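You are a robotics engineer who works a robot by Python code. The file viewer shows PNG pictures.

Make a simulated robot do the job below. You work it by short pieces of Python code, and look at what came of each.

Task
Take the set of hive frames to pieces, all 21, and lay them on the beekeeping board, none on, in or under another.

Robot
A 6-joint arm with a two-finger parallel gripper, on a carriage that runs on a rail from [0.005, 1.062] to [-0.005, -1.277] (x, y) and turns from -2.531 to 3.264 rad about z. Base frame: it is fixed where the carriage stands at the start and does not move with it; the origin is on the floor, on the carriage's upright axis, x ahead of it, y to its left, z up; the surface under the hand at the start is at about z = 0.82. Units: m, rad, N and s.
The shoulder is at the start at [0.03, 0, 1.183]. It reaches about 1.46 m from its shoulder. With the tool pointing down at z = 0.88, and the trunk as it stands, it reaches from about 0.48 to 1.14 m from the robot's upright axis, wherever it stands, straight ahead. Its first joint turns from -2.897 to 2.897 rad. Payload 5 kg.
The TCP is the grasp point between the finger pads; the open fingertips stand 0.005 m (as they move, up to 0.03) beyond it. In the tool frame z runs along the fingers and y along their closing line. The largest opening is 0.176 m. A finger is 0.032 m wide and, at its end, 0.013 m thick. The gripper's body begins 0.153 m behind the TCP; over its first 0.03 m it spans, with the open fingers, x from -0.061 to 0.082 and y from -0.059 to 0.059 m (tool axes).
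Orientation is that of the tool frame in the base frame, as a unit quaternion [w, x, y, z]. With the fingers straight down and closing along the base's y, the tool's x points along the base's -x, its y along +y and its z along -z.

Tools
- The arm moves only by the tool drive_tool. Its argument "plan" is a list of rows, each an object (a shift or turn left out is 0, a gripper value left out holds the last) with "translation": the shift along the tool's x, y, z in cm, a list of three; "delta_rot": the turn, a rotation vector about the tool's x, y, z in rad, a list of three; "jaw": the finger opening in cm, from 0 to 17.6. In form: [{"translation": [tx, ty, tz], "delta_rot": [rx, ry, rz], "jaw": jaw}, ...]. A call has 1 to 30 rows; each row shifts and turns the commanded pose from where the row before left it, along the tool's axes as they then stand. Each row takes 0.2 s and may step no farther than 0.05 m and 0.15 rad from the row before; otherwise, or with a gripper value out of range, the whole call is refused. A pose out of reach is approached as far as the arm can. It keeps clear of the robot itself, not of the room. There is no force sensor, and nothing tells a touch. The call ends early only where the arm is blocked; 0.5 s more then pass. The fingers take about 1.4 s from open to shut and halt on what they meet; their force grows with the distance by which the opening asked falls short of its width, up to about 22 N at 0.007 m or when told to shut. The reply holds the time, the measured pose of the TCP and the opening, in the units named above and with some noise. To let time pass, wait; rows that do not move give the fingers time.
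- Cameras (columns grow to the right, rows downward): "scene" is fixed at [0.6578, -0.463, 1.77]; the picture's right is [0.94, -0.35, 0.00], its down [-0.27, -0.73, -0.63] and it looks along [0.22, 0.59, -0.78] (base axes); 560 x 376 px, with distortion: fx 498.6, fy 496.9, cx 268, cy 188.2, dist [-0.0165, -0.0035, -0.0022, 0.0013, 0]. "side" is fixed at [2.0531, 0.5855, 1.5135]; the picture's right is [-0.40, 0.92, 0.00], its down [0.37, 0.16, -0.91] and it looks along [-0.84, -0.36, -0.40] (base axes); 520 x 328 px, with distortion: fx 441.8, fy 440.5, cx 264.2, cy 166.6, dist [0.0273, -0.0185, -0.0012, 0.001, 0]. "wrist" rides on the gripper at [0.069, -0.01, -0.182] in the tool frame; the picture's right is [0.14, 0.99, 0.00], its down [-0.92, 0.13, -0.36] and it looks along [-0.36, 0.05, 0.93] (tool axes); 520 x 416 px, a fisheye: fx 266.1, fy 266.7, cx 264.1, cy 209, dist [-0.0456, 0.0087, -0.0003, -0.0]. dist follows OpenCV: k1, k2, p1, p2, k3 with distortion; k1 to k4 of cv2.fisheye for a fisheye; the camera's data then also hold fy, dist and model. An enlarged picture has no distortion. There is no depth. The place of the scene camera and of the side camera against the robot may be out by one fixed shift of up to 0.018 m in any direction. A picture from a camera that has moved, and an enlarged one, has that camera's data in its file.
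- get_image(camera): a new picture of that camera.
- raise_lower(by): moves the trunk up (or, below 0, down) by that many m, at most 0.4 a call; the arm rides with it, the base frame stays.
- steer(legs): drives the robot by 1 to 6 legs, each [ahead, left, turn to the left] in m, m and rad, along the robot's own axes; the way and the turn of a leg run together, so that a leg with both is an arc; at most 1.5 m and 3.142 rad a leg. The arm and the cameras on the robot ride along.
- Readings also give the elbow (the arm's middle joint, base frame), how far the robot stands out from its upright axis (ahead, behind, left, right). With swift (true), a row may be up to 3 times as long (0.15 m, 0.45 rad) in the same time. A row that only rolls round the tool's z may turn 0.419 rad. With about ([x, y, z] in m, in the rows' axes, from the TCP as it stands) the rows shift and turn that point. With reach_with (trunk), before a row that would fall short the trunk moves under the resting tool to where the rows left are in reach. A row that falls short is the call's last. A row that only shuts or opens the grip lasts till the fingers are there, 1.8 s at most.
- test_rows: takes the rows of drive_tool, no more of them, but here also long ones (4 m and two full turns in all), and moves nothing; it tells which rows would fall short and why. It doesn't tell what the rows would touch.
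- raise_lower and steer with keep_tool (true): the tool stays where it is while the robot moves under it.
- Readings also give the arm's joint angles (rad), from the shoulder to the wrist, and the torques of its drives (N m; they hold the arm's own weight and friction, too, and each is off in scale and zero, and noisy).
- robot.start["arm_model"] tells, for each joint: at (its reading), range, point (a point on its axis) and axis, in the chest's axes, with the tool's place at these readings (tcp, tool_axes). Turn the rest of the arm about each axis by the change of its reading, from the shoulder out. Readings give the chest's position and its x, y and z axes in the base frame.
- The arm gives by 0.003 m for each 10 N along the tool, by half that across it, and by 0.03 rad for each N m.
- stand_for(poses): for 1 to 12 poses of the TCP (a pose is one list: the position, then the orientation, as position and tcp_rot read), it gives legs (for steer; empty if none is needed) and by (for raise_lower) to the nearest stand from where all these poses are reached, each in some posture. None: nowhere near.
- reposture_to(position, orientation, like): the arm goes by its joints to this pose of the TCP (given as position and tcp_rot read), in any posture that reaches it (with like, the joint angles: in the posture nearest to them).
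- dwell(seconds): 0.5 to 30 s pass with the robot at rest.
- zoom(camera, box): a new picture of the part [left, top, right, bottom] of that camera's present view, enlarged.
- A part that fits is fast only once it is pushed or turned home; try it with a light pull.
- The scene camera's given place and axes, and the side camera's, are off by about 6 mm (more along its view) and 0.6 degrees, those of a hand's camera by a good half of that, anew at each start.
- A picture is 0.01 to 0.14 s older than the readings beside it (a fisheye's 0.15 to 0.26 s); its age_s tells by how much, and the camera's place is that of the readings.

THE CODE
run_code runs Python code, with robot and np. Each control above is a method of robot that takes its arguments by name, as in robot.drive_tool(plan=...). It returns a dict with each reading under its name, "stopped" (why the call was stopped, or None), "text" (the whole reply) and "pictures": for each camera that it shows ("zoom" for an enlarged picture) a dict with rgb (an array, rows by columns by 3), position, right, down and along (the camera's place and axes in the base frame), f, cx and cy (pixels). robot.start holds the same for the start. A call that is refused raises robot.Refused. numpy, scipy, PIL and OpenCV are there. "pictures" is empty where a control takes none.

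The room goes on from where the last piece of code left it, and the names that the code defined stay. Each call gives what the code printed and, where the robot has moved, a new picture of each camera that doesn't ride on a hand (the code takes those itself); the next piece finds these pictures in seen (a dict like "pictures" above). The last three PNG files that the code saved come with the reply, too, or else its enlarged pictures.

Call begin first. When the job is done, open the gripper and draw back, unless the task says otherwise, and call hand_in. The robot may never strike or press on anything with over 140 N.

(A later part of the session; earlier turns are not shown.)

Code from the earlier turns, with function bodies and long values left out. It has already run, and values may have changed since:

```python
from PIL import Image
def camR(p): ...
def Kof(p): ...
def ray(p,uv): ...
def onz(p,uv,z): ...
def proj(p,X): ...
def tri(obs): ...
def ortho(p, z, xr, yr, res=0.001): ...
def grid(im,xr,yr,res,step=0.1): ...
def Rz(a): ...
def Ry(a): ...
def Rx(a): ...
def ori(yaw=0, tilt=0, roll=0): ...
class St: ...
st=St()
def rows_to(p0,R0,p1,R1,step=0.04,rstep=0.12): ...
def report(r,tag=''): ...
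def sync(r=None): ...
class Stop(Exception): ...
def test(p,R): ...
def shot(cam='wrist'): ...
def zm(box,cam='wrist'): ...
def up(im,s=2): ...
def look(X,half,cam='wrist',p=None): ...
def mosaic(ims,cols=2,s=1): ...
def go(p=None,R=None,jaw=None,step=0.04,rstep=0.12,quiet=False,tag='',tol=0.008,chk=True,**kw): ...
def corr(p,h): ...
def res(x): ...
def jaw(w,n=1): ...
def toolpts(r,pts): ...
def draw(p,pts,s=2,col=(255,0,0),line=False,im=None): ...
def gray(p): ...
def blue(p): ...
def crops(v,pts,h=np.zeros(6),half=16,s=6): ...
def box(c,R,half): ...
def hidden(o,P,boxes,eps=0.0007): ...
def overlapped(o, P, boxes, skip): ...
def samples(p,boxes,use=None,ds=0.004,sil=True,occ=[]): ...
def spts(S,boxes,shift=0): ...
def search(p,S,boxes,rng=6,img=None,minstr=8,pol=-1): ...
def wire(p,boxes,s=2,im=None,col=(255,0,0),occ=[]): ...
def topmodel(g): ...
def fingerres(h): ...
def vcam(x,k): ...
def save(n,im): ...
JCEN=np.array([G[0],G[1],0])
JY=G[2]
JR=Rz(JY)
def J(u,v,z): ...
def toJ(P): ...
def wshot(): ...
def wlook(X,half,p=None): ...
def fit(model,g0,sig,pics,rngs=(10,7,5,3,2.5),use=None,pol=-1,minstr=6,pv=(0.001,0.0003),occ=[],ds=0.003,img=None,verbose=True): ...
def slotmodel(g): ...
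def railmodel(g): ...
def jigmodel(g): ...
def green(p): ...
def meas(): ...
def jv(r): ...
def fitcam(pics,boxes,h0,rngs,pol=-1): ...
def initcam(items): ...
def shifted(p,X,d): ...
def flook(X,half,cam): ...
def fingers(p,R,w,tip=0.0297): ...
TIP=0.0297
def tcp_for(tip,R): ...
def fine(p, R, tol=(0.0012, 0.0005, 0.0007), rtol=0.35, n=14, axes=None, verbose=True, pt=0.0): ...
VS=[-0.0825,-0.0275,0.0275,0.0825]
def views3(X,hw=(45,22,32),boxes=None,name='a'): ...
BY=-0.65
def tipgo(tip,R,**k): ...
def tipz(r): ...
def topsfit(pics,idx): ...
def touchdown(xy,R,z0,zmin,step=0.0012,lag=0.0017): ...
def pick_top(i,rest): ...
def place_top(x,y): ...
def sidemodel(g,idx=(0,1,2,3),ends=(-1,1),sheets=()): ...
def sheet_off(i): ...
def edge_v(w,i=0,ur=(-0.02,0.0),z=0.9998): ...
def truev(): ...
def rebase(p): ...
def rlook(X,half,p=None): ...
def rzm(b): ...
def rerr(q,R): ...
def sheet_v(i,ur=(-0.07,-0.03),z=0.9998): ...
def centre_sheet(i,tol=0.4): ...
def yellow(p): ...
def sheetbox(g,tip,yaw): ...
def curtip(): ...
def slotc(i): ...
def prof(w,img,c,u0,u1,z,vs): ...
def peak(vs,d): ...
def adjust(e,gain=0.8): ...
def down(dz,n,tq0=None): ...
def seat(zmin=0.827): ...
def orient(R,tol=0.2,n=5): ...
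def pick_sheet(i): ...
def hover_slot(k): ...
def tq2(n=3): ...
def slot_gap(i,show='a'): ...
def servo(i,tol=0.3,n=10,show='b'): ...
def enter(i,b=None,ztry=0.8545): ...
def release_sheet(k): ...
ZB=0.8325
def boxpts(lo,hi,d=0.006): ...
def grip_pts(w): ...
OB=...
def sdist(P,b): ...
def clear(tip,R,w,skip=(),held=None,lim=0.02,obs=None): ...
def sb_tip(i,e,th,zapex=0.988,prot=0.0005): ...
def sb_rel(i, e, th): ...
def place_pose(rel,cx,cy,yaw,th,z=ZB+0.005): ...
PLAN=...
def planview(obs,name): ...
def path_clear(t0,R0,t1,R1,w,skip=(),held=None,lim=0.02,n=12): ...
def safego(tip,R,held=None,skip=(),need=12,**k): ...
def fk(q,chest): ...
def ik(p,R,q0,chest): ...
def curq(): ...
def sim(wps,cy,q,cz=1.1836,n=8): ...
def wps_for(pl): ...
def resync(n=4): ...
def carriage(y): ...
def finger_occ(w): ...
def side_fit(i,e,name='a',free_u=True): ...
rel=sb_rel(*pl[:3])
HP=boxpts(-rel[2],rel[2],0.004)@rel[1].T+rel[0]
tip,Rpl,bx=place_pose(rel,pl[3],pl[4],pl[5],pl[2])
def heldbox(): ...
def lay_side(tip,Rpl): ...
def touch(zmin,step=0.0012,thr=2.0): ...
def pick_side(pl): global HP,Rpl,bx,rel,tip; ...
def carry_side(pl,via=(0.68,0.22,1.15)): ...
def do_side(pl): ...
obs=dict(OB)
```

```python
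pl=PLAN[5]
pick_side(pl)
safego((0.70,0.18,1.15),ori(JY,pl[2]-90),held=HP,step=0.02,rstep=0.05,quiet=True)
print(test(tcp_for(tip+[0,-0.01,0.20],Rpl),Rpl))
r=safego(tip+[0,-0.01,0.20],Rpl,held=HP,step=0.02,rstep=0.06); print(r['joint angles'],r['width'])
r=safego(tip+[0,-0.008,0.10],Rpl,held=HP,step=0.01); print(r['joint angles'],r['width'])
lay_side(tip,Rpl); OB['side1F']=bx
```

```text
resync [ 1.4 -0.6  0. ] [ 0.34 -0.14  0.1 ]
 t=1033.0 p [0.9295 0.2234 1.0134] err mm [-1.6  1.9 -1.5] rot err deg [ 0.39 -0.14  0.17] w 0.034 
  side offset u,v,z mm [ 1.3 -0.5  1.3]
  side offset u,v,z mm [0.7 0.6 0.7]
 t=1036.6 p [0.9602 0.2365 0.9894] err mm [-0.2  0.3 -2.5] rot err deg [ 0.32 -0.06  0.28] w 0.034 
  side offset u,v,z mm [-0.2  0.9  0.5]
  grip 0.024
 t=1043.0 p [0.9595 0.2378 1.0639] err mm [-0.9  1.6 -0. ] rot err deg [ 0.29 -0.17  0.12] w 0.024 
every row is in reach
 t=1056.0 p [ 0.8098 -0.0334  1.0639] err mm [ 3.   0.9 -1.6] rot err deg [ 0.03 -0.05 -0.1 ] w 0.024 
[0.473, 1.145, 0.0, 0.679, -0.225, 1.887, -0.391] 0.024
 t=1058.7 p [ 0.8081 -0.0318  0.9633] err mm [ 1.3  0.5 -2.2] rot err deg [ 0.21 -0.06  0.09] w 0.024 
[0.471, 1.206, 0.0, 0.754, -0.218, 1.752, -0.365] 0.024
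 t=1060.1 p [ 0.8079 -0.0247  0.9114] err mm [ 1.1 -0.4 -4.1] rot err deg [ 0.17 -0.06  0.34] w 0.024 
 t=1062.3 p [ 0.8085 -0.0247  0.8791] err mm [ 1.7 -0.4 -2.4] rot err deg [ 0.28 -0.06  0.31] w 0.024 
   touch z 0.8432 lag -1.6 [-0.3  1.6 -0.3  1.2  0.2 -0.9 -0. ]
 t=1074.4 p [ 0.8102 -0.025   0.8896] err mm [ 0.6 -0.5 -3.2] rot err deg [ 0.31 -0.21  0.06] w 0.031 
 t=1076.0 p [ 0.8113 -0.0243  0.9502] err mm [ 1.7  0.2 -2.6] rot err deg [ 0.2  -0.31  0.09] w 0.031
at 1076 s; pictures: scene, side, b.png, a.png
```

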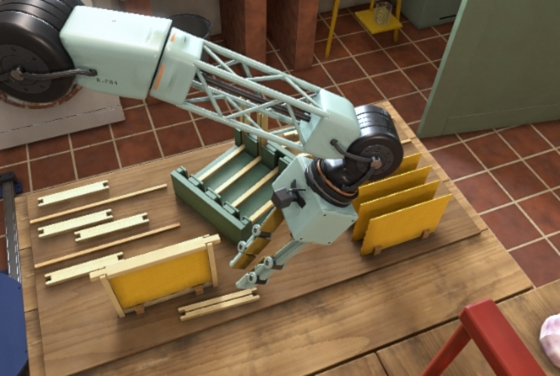

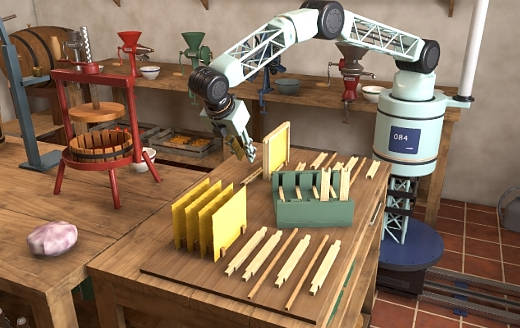

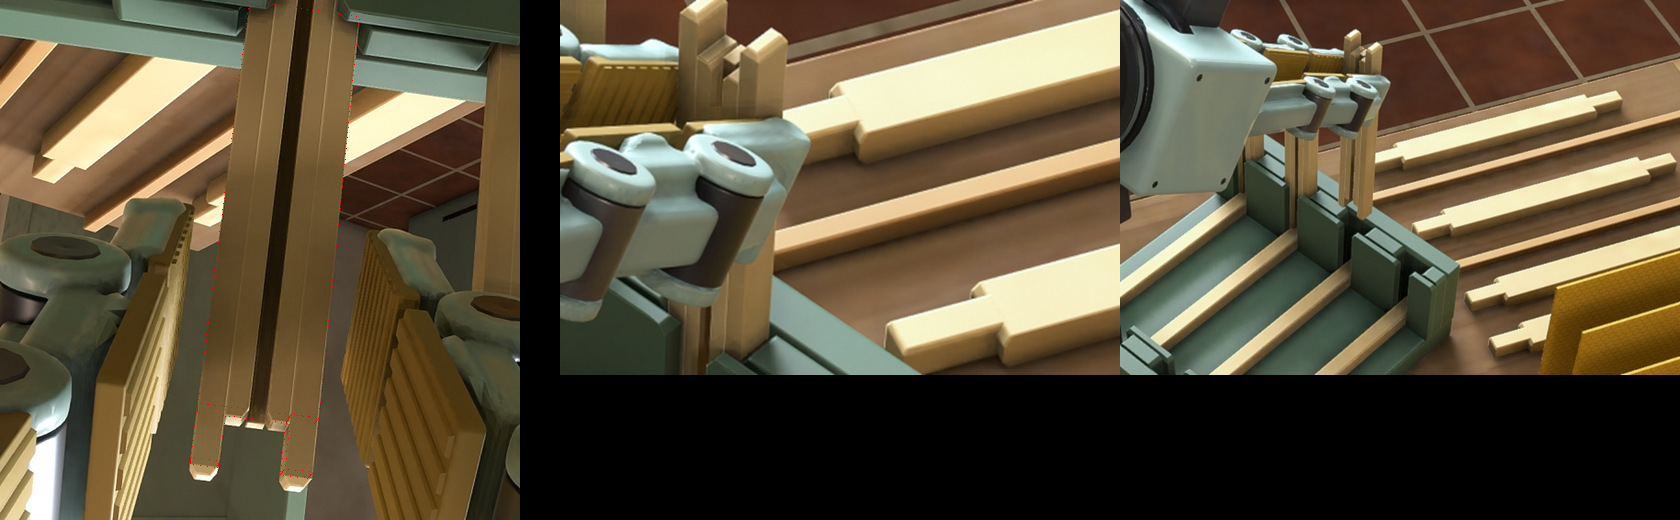

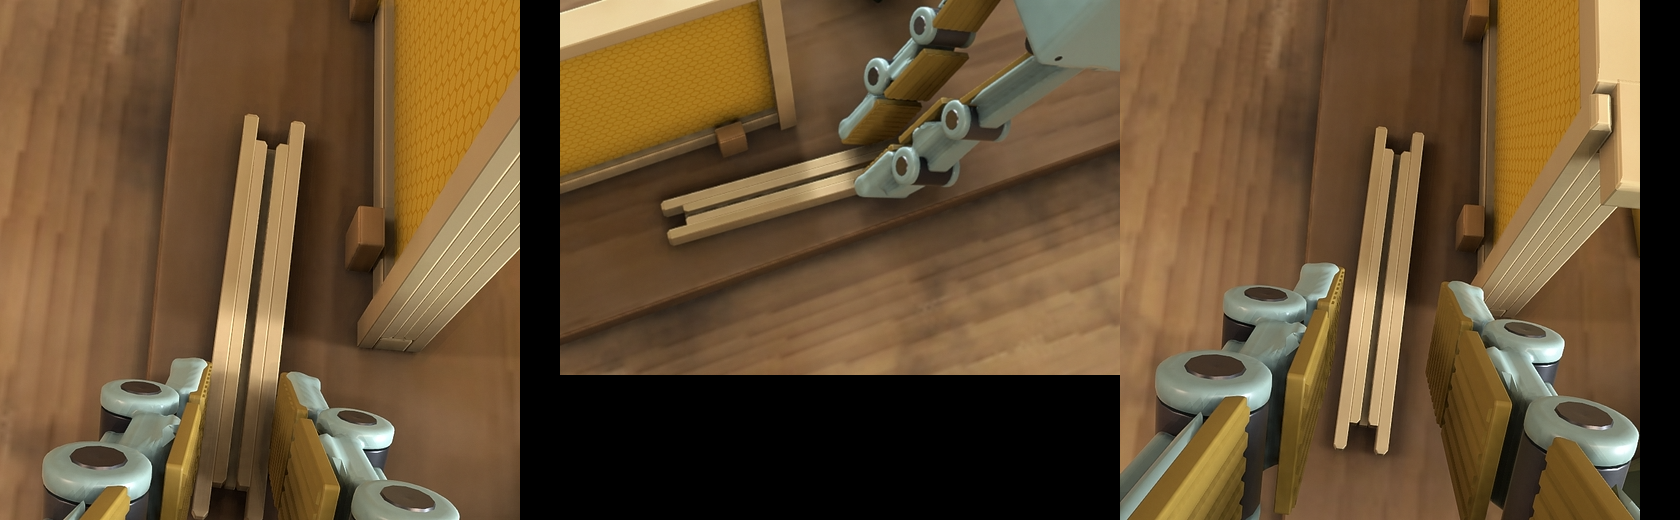

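```python
safego([0.795,-0.035,1.05],st.R,step=0.015,need=8)
safego([0.78,0.12,1.12],ori(5,-15),step=0.02,rstep=0.06)
pl=PLAN[6]
pick_side(pl)
safego((0.68,0.20,1.15),ori(JY,pl[2]-90),held=HP,step=0.02,rstep=0.05,quiet=True)
r=safego((0.56,0.07,1.13),ori(-40,pl[2]-90),held=HP,step=0.02,rstep=0.06); print(r['joint angles'])
r=safego(tip+[0,0,0.22],Rpl,held=HP,step=0.02,rstep=0.06); print(r['joint angles'],r['width'])
r=safego(tip+[0,0,0.10],Rpl,held=HP,step=0.012); print(r['joint angles'],r['width']); meas()
w=rlook(bx[0],110); save('a',wire(w,[bx,OB['board'],OB['side0N']],2))
```

```text
t=1078.7 p [ 0.8098 -0.0375  1.0733] err mm [-2.2 -1.3 -1. ] rot err deg [ 0.23 -0.42  0.2 ] w 0.031 
 t=1080.9 p [0.7897 0.1175 1.1472] err mm [ 2.  -3.2 -1.5] rot err deg [-0.01 -0.39  0.09] w 0.031 
  resync [ 0.8  0.2 -0.6] [ 0.06 -0.25 -0.1 ]
 t=1095.1 p [0.9072 0.2699 1.0143] err mm [-0.1 -1.1 -0.6] rot err deg [ 0.12 -0.1   0.18] w 0.034 
  side offset u,v,z mm [0.1 2.1 1. ]
  side offset u,v,z mm [-0.1  0.6  1.1]
 t=1099.1 p [0.9374 0.285  0.9903] err mm [ 0.9 -0.8 -1.6] rot err deg [ 0.07 -0.11  0.03] w 0.034 
  side offset u,v,z mm [ 0.1 -1.1  1.4]
  side offset u,v,z mm [-0.5  1.8  0.6]
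  side offset u,v,z mm [-0.9 -0.9  0.5]
  side offset u,v,z mm [-1.5  1.2  0. ]
  grip 0.0238
 t=1109.2 p [0.9378 0.2862 1.0651] err mm [1.3 0.3 1.2] rot err deg [ 0.27 -0.07  0.13] w 0.0238 
 t=1123.4 p [0.5723 0.0587 1.152 ] err mm [-0.7 -0.3 -2.3] rot err deg [ 0.56 -0.42  0.17] w 0.0238 
[0.641, 0.667, 0.0, 1.534, 0.051, 1.55, 0.052]
 t=1126.9 p [ 0.4364 -0.0245  1.0816] err mm [ 0.1 -0.6 -3.9] rot err deg [ 0.23 -0.37  0.19] w 0.0238 
[1.03, 0.625, 0.0, 1.812, 0.337, 1.255, 0.37] 0.0238
 t=1129.6 p [ 0.4382 -0.0256  0.9618] err mm [ 1.9 -1.7 -3.7] rot err deg [ 0.38 -0.43 -0.16] w 0.0238 
[1.03, 0.77, 0.0, 1.85, 0.368, 1.087, 0.304] 0.0238
at 1130 s; pictures: scene, side, b.png, a.png
```

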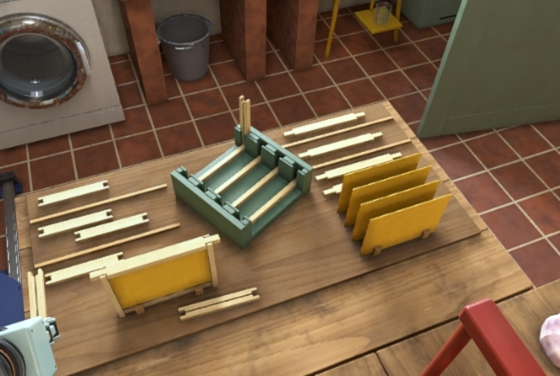

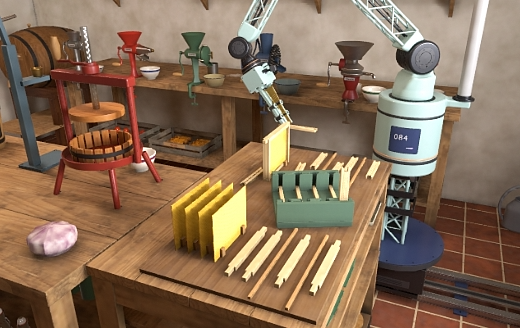

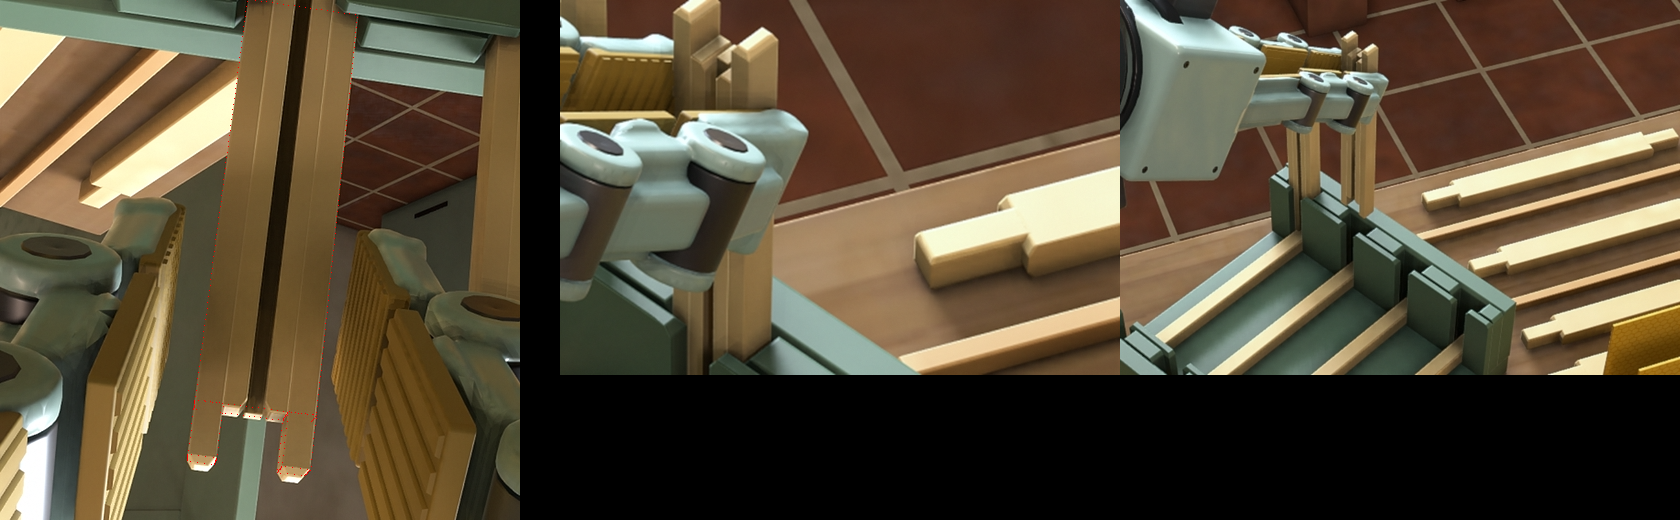

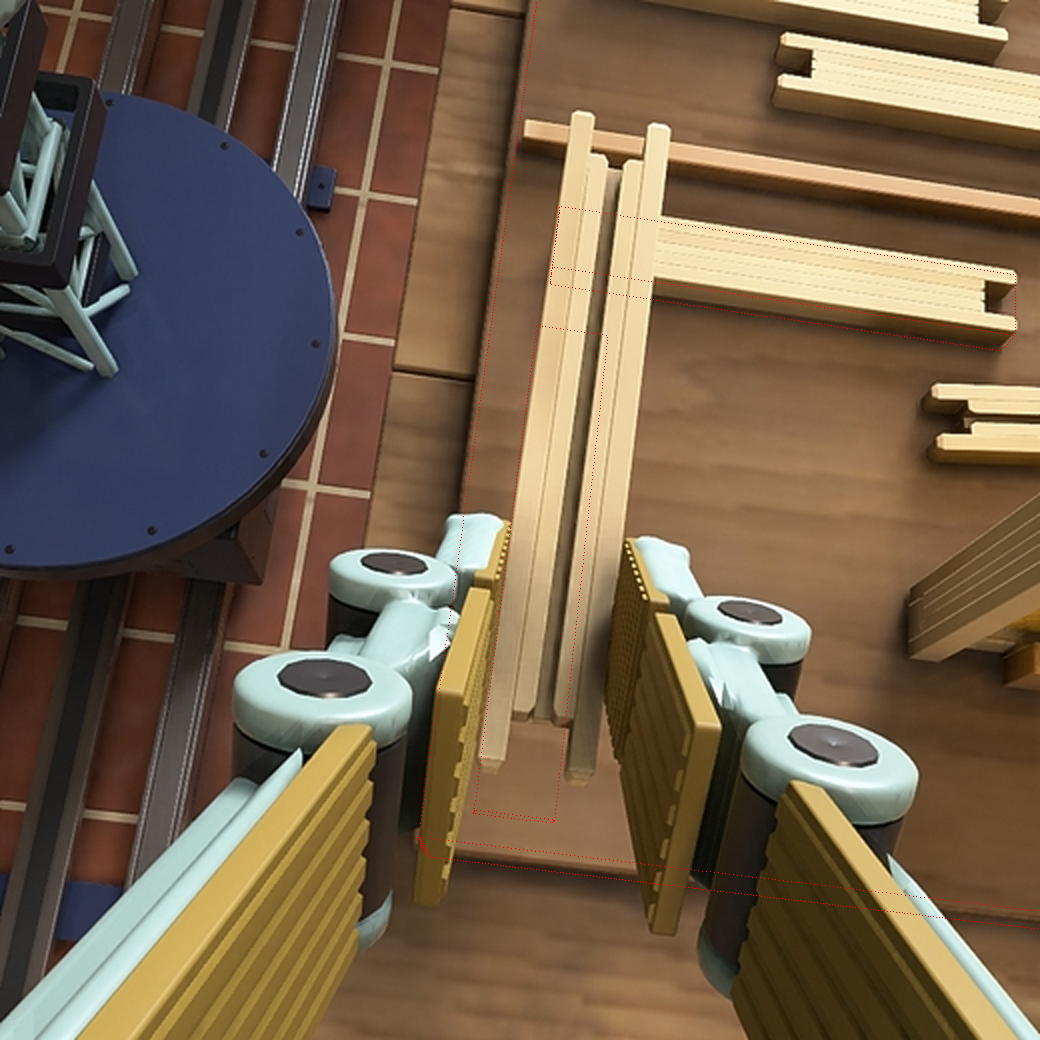

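```python
resync()
lay_side(tip,Rpl); OB['side2F']=bx
import shutil; shutil.copy('a.png','keep.png'); save('c',np.array(Image.open('keep.png')))
safego([0.44,-0.01,1.10],st.R,step=0.02,need=8)
safego((0.56,0.07,1.13),ori(-40,-30),step=0.02,rstep=0.07)
safego((0.72,0.2,1.13),ori(10,-10),step=0.02,rstep=0.07)
pl=PLAN[7]
pick_side(pl)
safego((0.68,0.20,1.15),ori(JY,pl[2]-90),held=HP,step=0.02,rstep=0.05,quiet=True)
r=safego((0.56,0.07,1.13),ori(-40,pl[2]-90),held=HP,step=0.02,rstep=0.06)
r=safego(tip+[-0.008,0,0.22],Rpl,held=HP,step=0.02,rstep=0.06); print(r['joint angles'],r['width'])
r=safego(tip+[-0.005,0,0.10],Rpl,held=HP,step=0.012); resync()
lay_side(tip,Rpl); OB['side3F']=bx
```

```text
resync [ 0.1 -0.6 -3.4] [ 0.38 -0.41 -0.22]
 t=1136.7 p [ 0.4365 -0.0234  0.9147] err mm [ 0.2  0.5 -0.8] rot err deg [ 0.48 -0.48 -0.26] w 0.0238 
 t=1138.8 p [ 0.4373 -0.0236  0.8814] err mm [ 1.   0.3 -0.1] rot err deg [ 0.33 -0.48 -0.27] w 0.0238 
   touch z 0.8396 lag 0.7 [ 1.5  1.  -0.7 -0.3 -0.6 -1.8 -0. ]
 t=1155.3 p [ 0.4372 -0.0274  0.8884] err mm [ 0.9 -0.6 -0.8] rot err deg [ 0.48 -0.32 -0.22] w 0.031 
 t=1156.8 p [ 0.4368 -0.0252  0.948 ] err mm [ 0.5  1.6 -1.2] rot err deg [ 0.48 -0.32 -0.22] w 0.031 
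 t=1159.6 p [ 0.4383 -0.0271  1.1242] err mm [-1.5 -0.1 -0.1] rot err deg [ 0.05 -0.29 -0.04] w 0.031 
 t=1162.6 p [0.5703 0.0584 1.1584] err mm [-1.1 -2.1  2.7] rot err deg [ 0.36 -0.17 -0.05] w 0.031 
 t=1165.8 p [0.7245 0.1981 1.1617] err mm [-0.6 -2.8  2.5] rot err deg [0.19 0.04 0.12] w 0.031 
  resync [ 1.3 -2.4  3.2] [ 0.13 -0.34 -0.16]
 t=1179.9 p [0.8841 0.3205 1.0148] err mm [ 0.6 -0.1 -0.1] rot err deg [ 0.15 -0.2  -0.08] w 0.034 
  side offset u,v,z mm [-1.9  1.3  0.3]
  side offset u,v,z mm [ 0.   0.6 -0.5]
 t=1183.7 p [0.913  0.3353 0.9914] err mm [ 0.3 -0.1 -0.5] rot err deg [ 0.17 -0.3  -0.09] w 0.034 
  side offset u,v,z mm [-1.3  0.3  0.4]
  grip 0.024
 t=1190.4 p [0.9114 0.336  1.0643] err mm [-1.3  0.6  0.4] rot err deg [ 0.15 -0.2  -0.08] w 0.024 
 t=1204.2 p [0.5722 0.0587 1.1513] err mm [-0.8 -0.3 -3. ] rot err deg [ 0.35 -0.57  0.08] w 0.024 
 t=1207.8 p [ 0.4855 -0.0231  1.0824] err mm [-0.8  0.8 -3.1] rot err deg [-0.03 -0.42  0.09] w 0.024 
[0.976, 0.654, 0.0, 1.745, 0.363, 1.274, 0.419] 0.024
 t=1210.3 p [ 0.4902 -0.022   0.9604] err mm [ 0.9  1.9 -5.1] rot err deg [ 0.15 -0.4   0.02] w 0.024 
  resync [ 0.7 -0.1 -3.2] [-0.04 -0.29  0.17]
 t=1217.2 p [ 0.4935 -0.024   0.9148] err mm [-0.8 -0.1 -0.7] rot err deg [ 0.15 -0.44  0.17] w 0.024 
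 t=1219.3 p [ 0.4953 -0.0236  0.8809] err mm [ 1.   0.3 -0.6] rot err deg [ 0.15 -0.44  0.17] w 0.024 
   touch z 0.8408 lag 0.7 [ 0.7  0.8  0.5 -0.3 -0.4 -0.9  0. ]
 t=1234.8 p [ 0.4943 -0.0293  0.8907] err mm [ 0.  -2.5  0.3] rot err deg [ 0.41 -0.55  0.22] w 0.031 
 t=1236.5 p [ 0.493  -0.0273  0.9487] err mm [-1.3 -0.5 -1.7] rot err deg [ 0.25 -0.65  0.02] w 0.031
at 1237 s; pictures: scene, side, c.png, b.png, a.png
```

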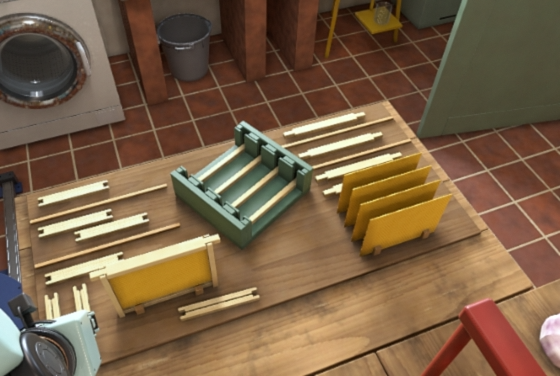

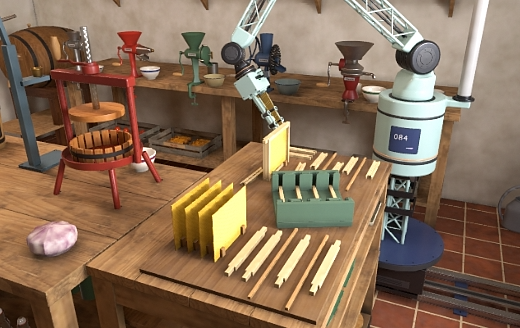

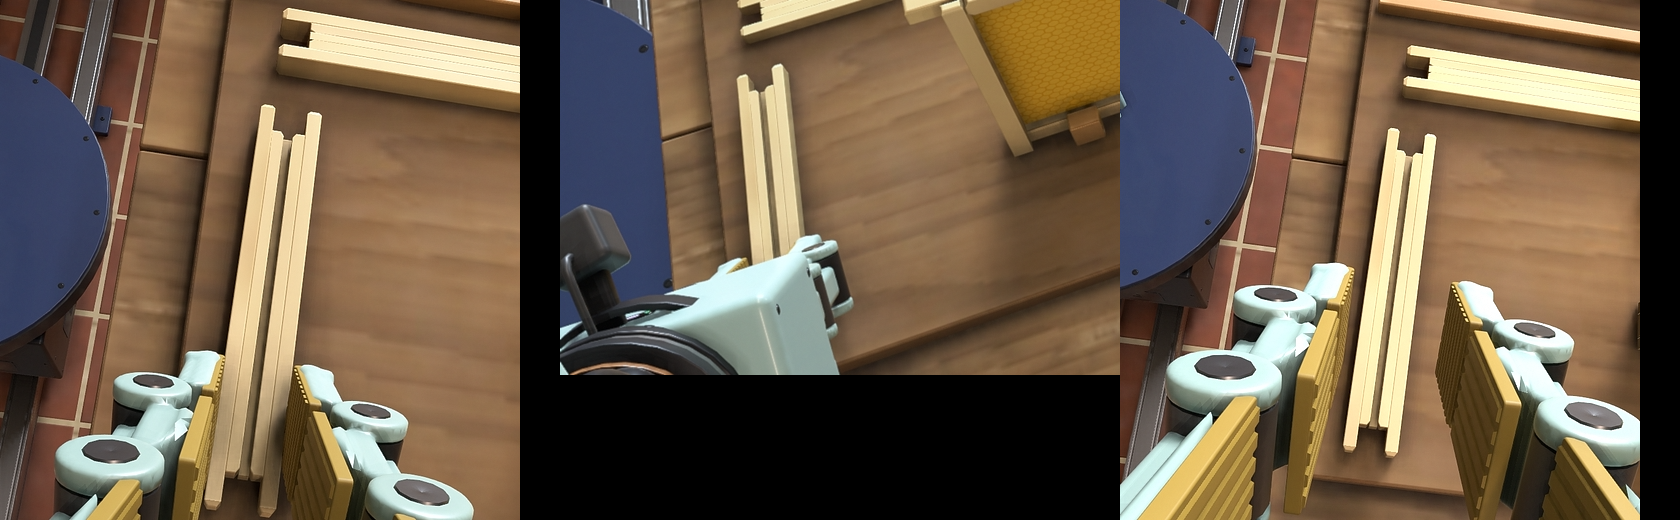

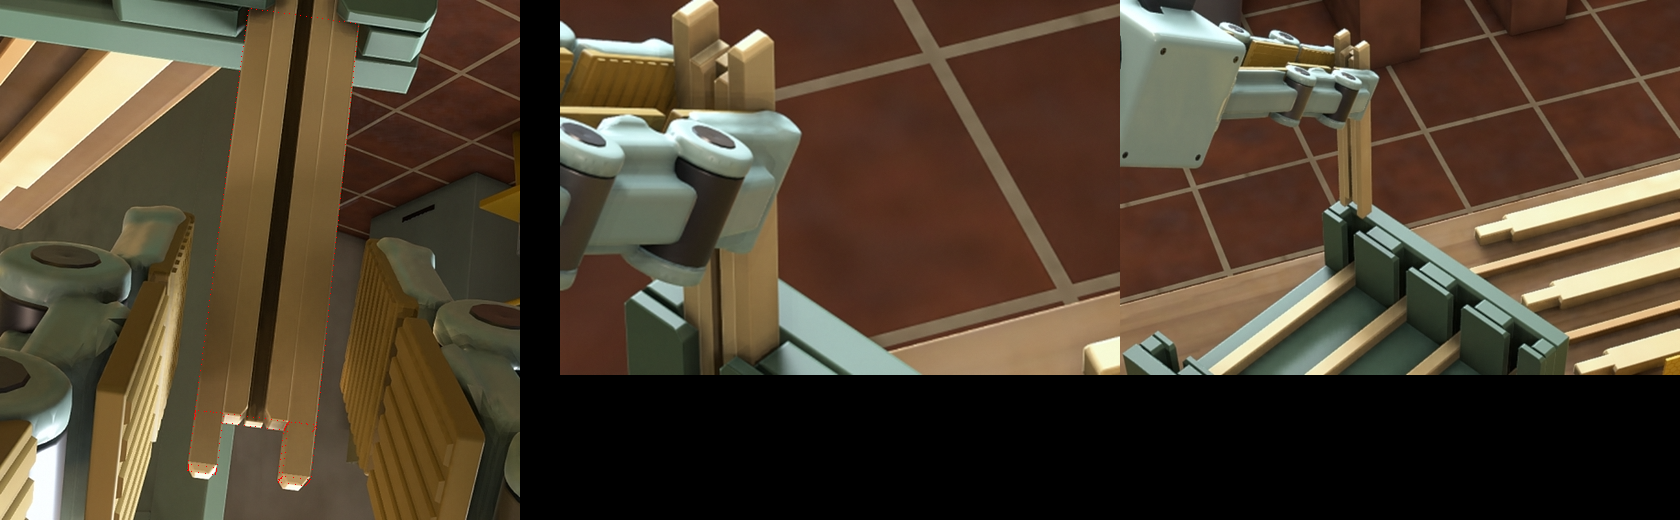

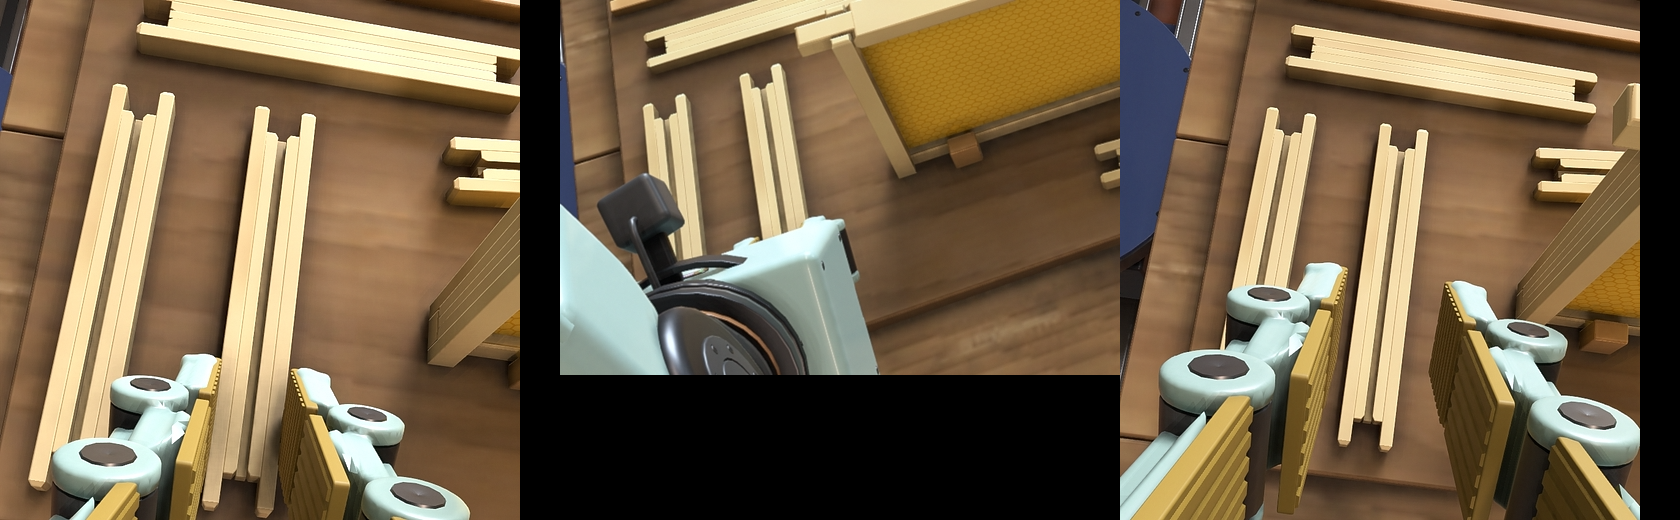

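```python
safego([0.485,-0.01,1.10],st.R,step=0.02,need=8)
safego((0.58,0.07,1.13),ori(-40,-25),step=0.02,rstep=0.07)
safego((0.78,0.2,1.10),ori(10,0),step=0.02,rstep=0.07)
carriage(0.2)
Rv=ori(JY,0); jaw(6)
BV=[]
for u,v,z in[(0.04,0.05,1.0),(0.04,-0.06,1.0)]:
    safego(J(u,v,z),Rv,step=0.015); orient(Rv,0.3,3); resync(); BV.append(rlook(J(0,0,0.855),100))
def botmodel(g,idx=range(4)):
    du,dv,dyaw,L,w,zt,h=g; R=Rz(JY+dyaw)
    return [box(JCEN+JR@[du,dv,0]+R@[0,VS[i],0]+[0,0,zt-h/2],R,[L/2,w/2,h/2]) for i in idx]
WALLS=[OB['wallN'],OB['wallF']]
gb=fit(botmodel,[0,0,0,0.198,0.010,0.858,0.01],[1e-5,.002,.3,1e-5,.002,.003,.002],BV,occ=WALLS,rngs=(8,5,3,2))
save('a',mosaic([wire(q,botmodel(gb),1.7) for q in BV]))
```

```text
t=1239.2 p [ 0.4847 -0.0319  1.1258] err mm [-0.1 -4.9  1.5] rot err deg [ 0.3  -0.6   0.12] w 0.031 
 t=1242.3 p [0.5884 0.06   1.1597] err mm [-1.2 -1.9  2.8] rot err deg [ 0.09 -0.48  0.08] w 0.031 
 t=1245.5 p [0.7803 0.1959 1.1294] err mm [ 0.3 -4.1 -0.3] rot err deg [ 0.23  0.02 -0.24] w 0.031 
[0.001, 0.2003, 0.018] None [0.7806, 0.2, 1.1308]
  resync [-1.3 -0.3 -0.2] [-0.06 -0.05  0.05]
 t=1260.5 p [0.9043 0.2968 1.0303] err mm [0.2 2.3 0.6] rot err deg [-0.05  0.22 -0.01] w 0.06 
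  orient 0 [-0.11  0.01 -0.12]
  resync [ 0.9  1.4 -0.4] [-0.11 -0.05 -0.16]
 t=1267.8 p [0.9518 0.195  1.0309] err mm [ 0.1 -0.3  1.2] rot err deg [ 0.2   0.16 -0.01] w 0.06 
  orient 0 [-0.08  0.03 -0.08]
  resync [-0.9 -0.4 -0.1] [-0.12  0.04 -0.16]
fit [-0.      0.0009 -0.1047  0.198   0.0116  0.864   0.0101] n [373, 387] rms 0.21
at 1273 s; pictures: scene, side, a.png
```

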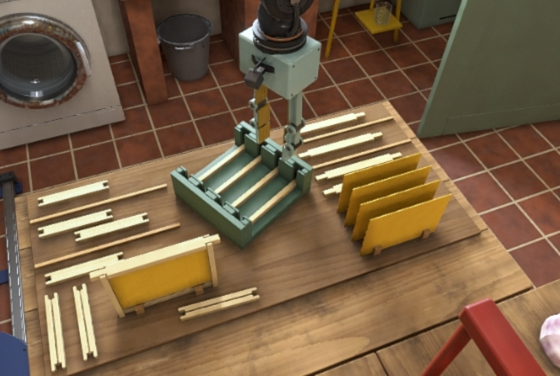

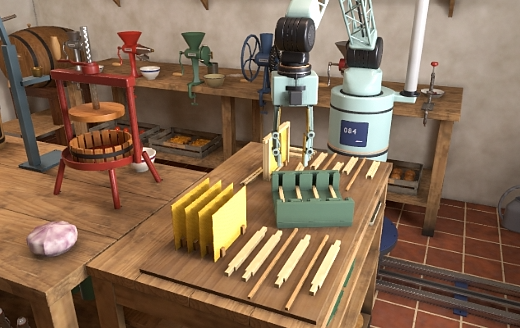

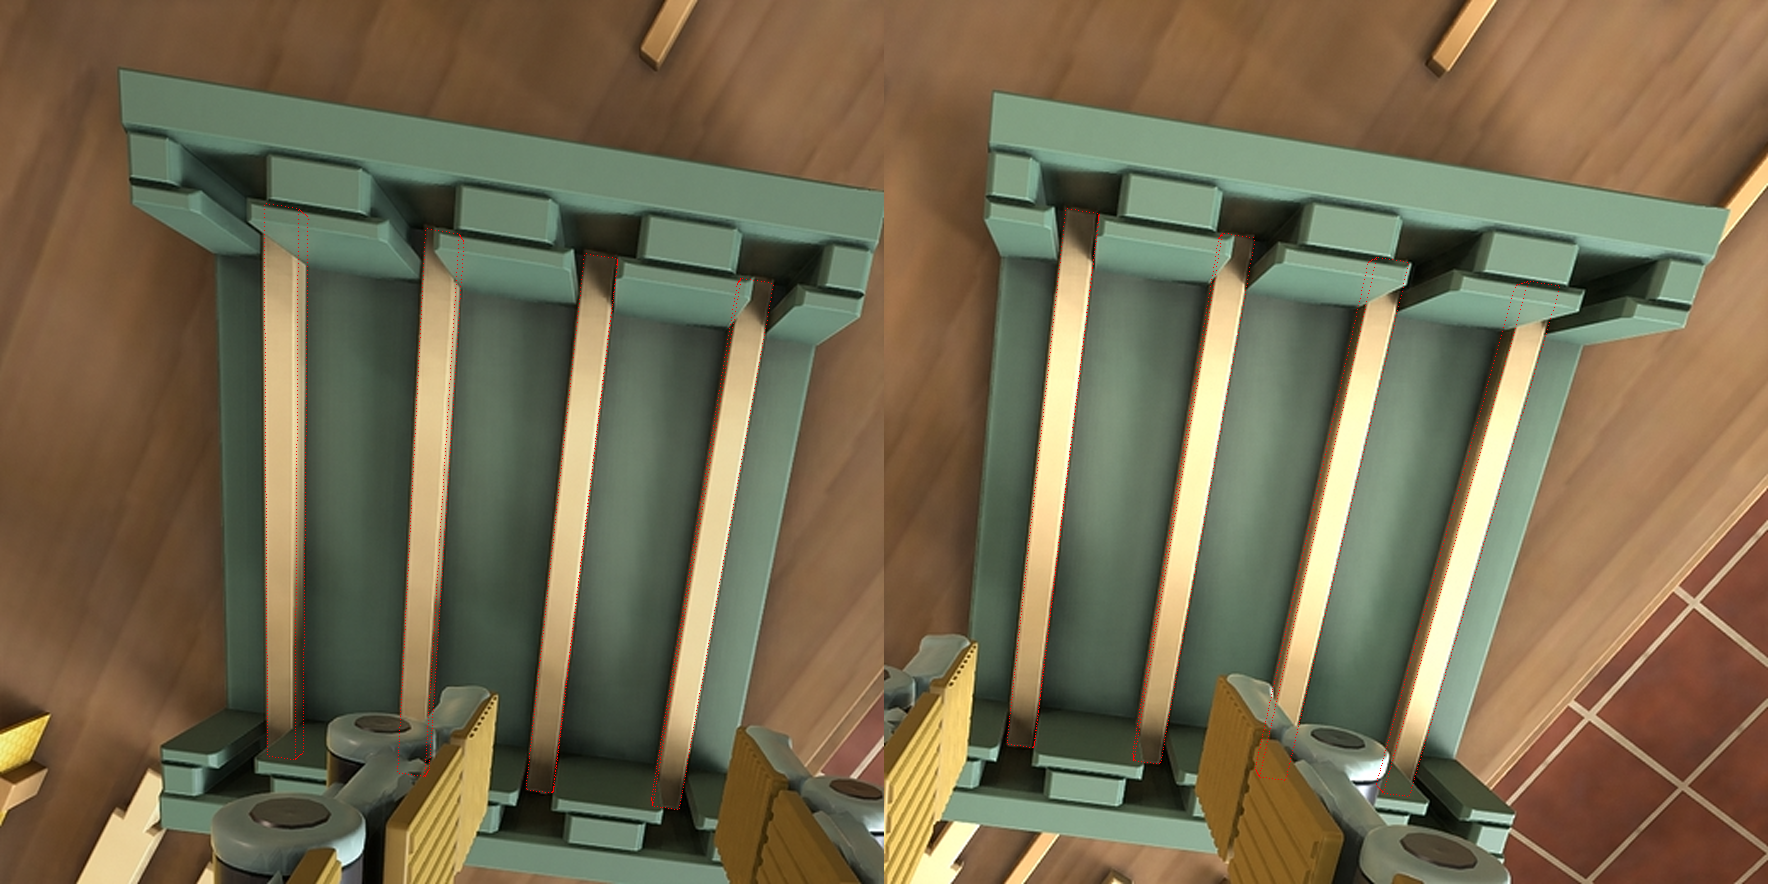

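```python
OB['jigfloor']=box(J(0,0,ZB+0.01),JR,[0.115,0.111,0.01])
def bot_fit(i):
    meas(); w=rlook(J(-0.02,VS[i],0.862),60)
    m=lambda g: botmodel([0,g[0],g[1],0.198,0.0116,0.862,0.01],[i])
    g=fit(m,[0,0],[.003,.5],[w],occ=WALLS+finger_occ(st.jaw/100),rngs=(12,8,5,3),pv=(1e-6,1e-6),verbose=False)
    print('  bar dv %.1f yaw %.2f; tcp dv %.1f'%(g[0]*1000,g[1],(toJ(st.p)[1]-VS[i])*1000),np.round(rerr(w,Rv),2)); return g,w,m(g)
def over_bot(i):
    jaw(2.6)
    safego(J(0,VS[i],0.96),Rv,step=0.02,quiet=True); safego(J(0,VS[i],0.89),Rv,step=0.008,quiet=True); orient(Rv,0.3,3); resync()
    g,w,B=bot_fit(i)
    if abs(g[0])>0.004: raise Stop('offset')
    tipgo(J(0,VS[i]+g[0],0.866),Rv,step=0.004)
    tipgo(J(0,VS[i]+g[0],0.8555),Rv,step=0.003)
    for k in range(4):
        g,w,B=bot_fit(i); d=g[0]-(toJ(st.p)[1]-VS[i])
        if abs(d)<0.0006: break
        go(st.p+JR@[0,d*0.7,0],quiet=True,chk=False)
    return w,B
w,B=over_bot(0)
save('a',mosaic([wire(w,B,1),flook(J(0,VS[0],0.86),18,'scene')['rgb']],2,1.5))
```

```text
orient 0 [ 0.04  0.05 -0.11]
  resync [ 1.1 -0.3 -0.8] [-0.   -0.03 -0.05]
  bar dv 0.3 yaw -0.04; tcp dv -0.8 [-0.03 -0.04 -0.05]
 t=1285.1 p [0.9241 0.1578 0.896 ] err mm [-1.2 -0.2  0.3] rot err deg [-0.03  0.11 -0.01] w 0.0262 
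 t=1286.2 p [0.9254 0.1591 0.8834] err mm [ 0.1  1.1 -1.8] rot err deg [-0.03  0.11 -0.01] w 0.0262 
  bar dv 0.4 yaw 0.12; tcp dv 0.3 [ 0.04 -0.09 -0.  ]
at 1287 s; pictures: scene, side, a.png
```

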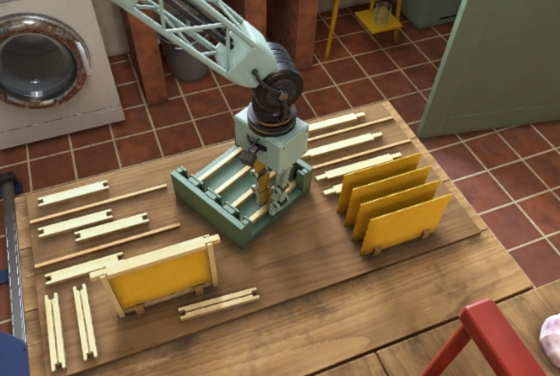

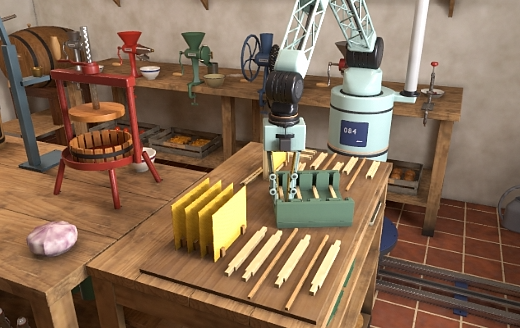

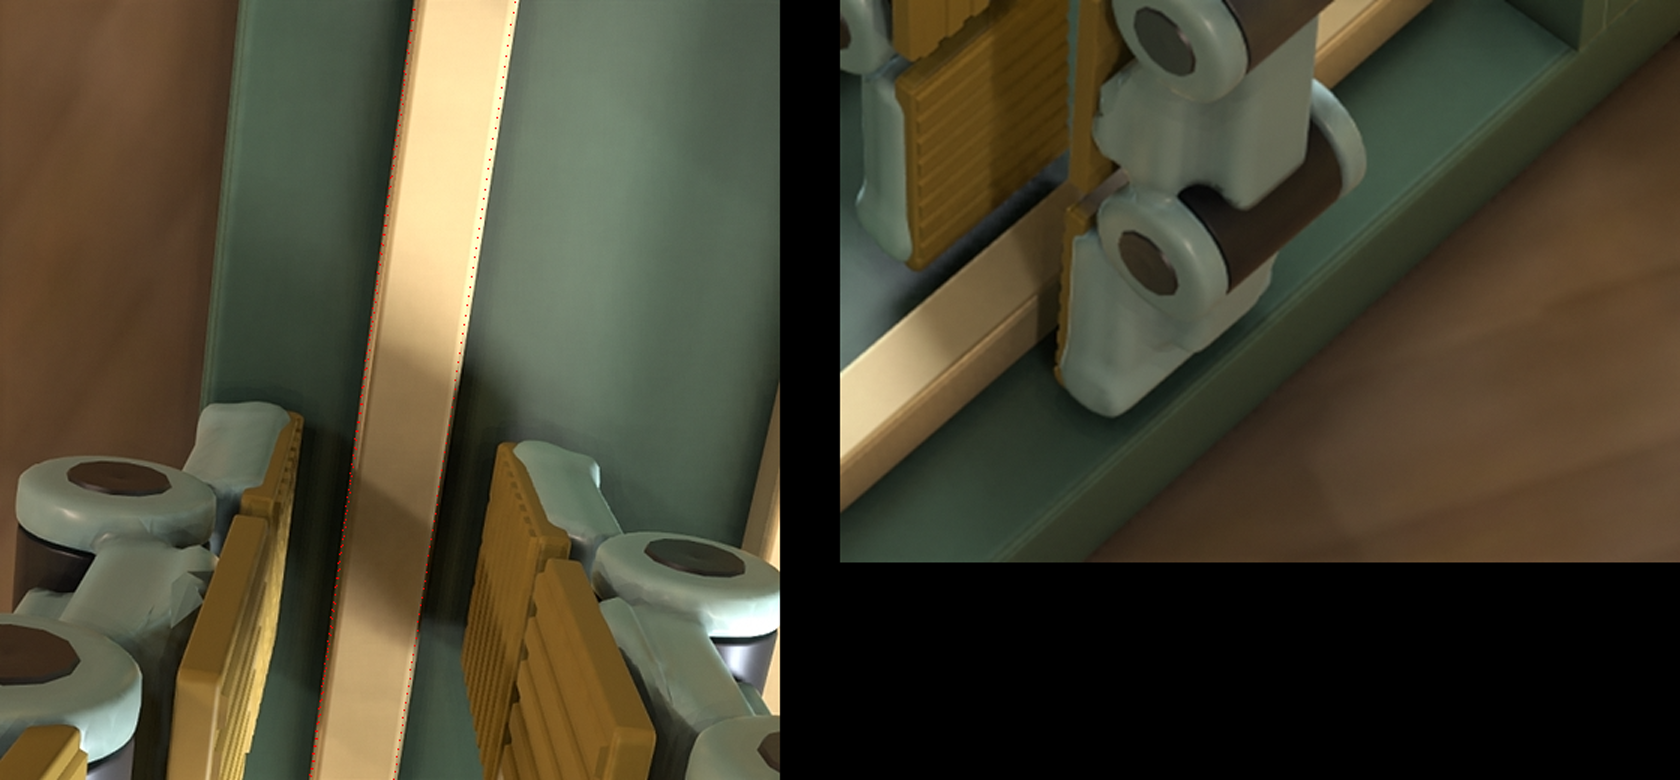

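```python
def lift_bot(i):
    global rel,HP
    jaw(0); p,R,r=meas(); print('  grip',r['width'])
    if abs(r['width']-0.012)>0.0015: raise Stop('grip')
    rel=(Rv.T@(J(0,VS[i],0.857)-st.p),Rv.T@JR,np.array([0.099,0.006,0.005])); rel[0][1]=0
    HP=boxpts(-rel[2],rel[2],0.004)@rel[1].T+rel[0]
    b=tq2(); ims=[]
    for dz in(0.006,0.024,0.025,0.025):
        go(st.p+[0,0,dz],step=0.003,quiet=True); t_=tq2(2)-b; print('   dtq',np.round(t_,1),st.last['width'])
        if t_[1]<-6: raise Stop('pull')
    ims=[flook(J(0,0,0.89),70,'scene')['rgb'],rlook(heldbox()[0],120)['rgb']]; save('b',mosaic(ims))
lift_bot(0)
```

```text
grip 0.0119
   dtq [ 0.4 -0.5 -0.4  0.7  0.   0.   0.1] 0.0119
   dtq [-0.5  0.4 -0.5  0.3  0.1  0.1 -0. ] 0.0119
   dtq [-0.7  0.4 -0.1 -0.4  0.2  0.1 -0.1] 0.0119
   dtq [-0.3  0.6  0.3 -1.7  0.2  0.2 -0.2] 0.0119
at 1301 s; pictures: scene, side, b.png
```

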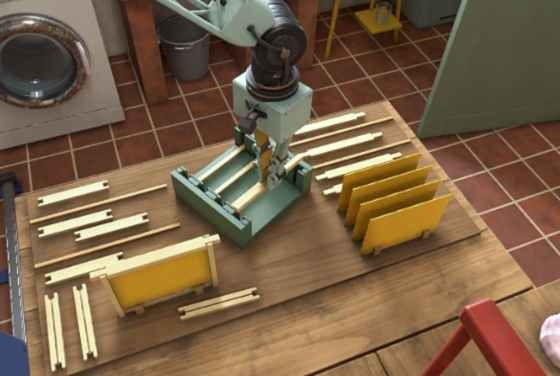

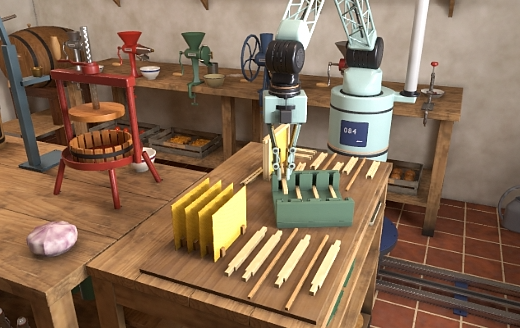

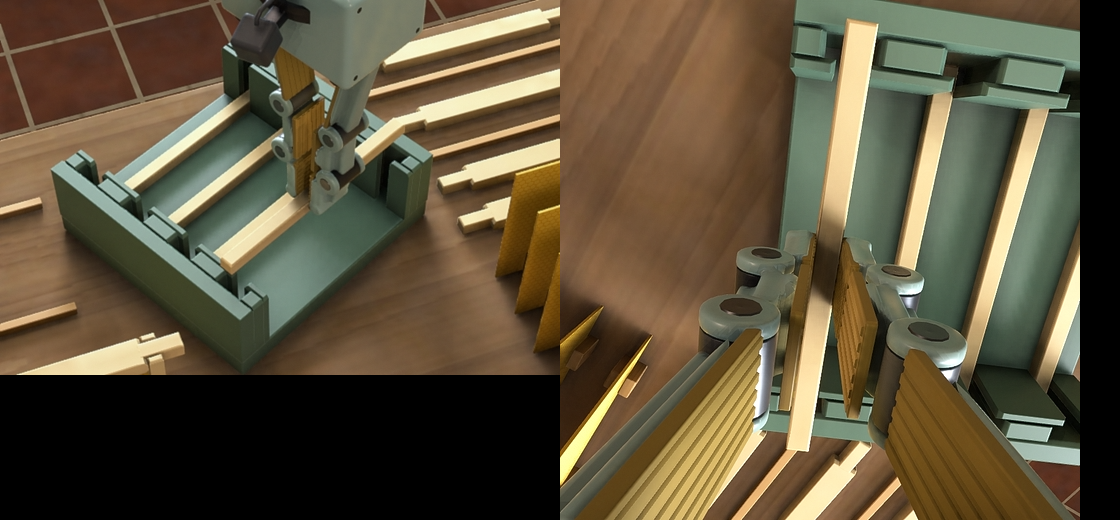

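```python
def lay_bot(i,cx,cy,yaw=BY):
    R=ori(yaw,0); pz=np.array([cx,cy,ZB+0.005])-R@rel[0]; tp=pz+R[:,2]*TIP; b_=box([cx,cy,ZB+0.005],R@rel[1],rel[2])
    print('  clear',clear(tp,R,0.019,skip=['board','table'],held=HP,lim=0.02))
    c=curtip(); safego([c[0],c[1],1.01],st.R,held=HP,step=0.015,quiet=True,need=5)
    safego([tp[0],tp[1],1.01],R,held=HP,step=0.02,rstep=0.06,quiet=True)
    safego(tp+[0,0,0.04],R,held=HP,step=0.01,need=8,skip=['board','table']); resync()
    tipgo(tp+[0,0,0.007],R,step=0.003)
    ok=touch(tp[2]-0.005)
    go(st.p+[0,0,0.0018],quiet=True,chk=False)
    jaw(1.9); meas()
    go(st.p+[0,0,0.02],step=0.004,quiet=True); go(st.p+[0,0,0.08],step=0.012,quiet=True); meas()
    OB['bottom%d'%i]=b_
    save('a',mosaic([rlook(b_[0],110)['rgb'],flook(b_[0],65,'scene')['rgb']]))
    c=curtip(); safego([c[0],c[1],1.0],st.R,step=0.02,quiet=True,need=5)
lay_bot(0,0.946,-0.033)
```

```text
clear [(18, 'held', 'sheets')]
 t=1308.0 p [ 0.9451 -0.0318  0.9079] err mm [-0.9  1.2  2.2] rot err deg [-0.11  0.    0.19] w 0.0119 
  resync [-0.2  0.3  1. ] [-0.07 -0.16  0.07]
 t=1316.0 p [ 0.946  -0.0332  0.872 ] err mm [ 0.  -0.2 -0.7] rot err deg [-0.11  0.    0.19] w 0.0119 
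   touch z 0.8322 lag 2.8 [-2.2  3.1  0.7  1.7  0.6 -0.6 -0. ]
at 1336 s; pictures: scene, side, a.png
```

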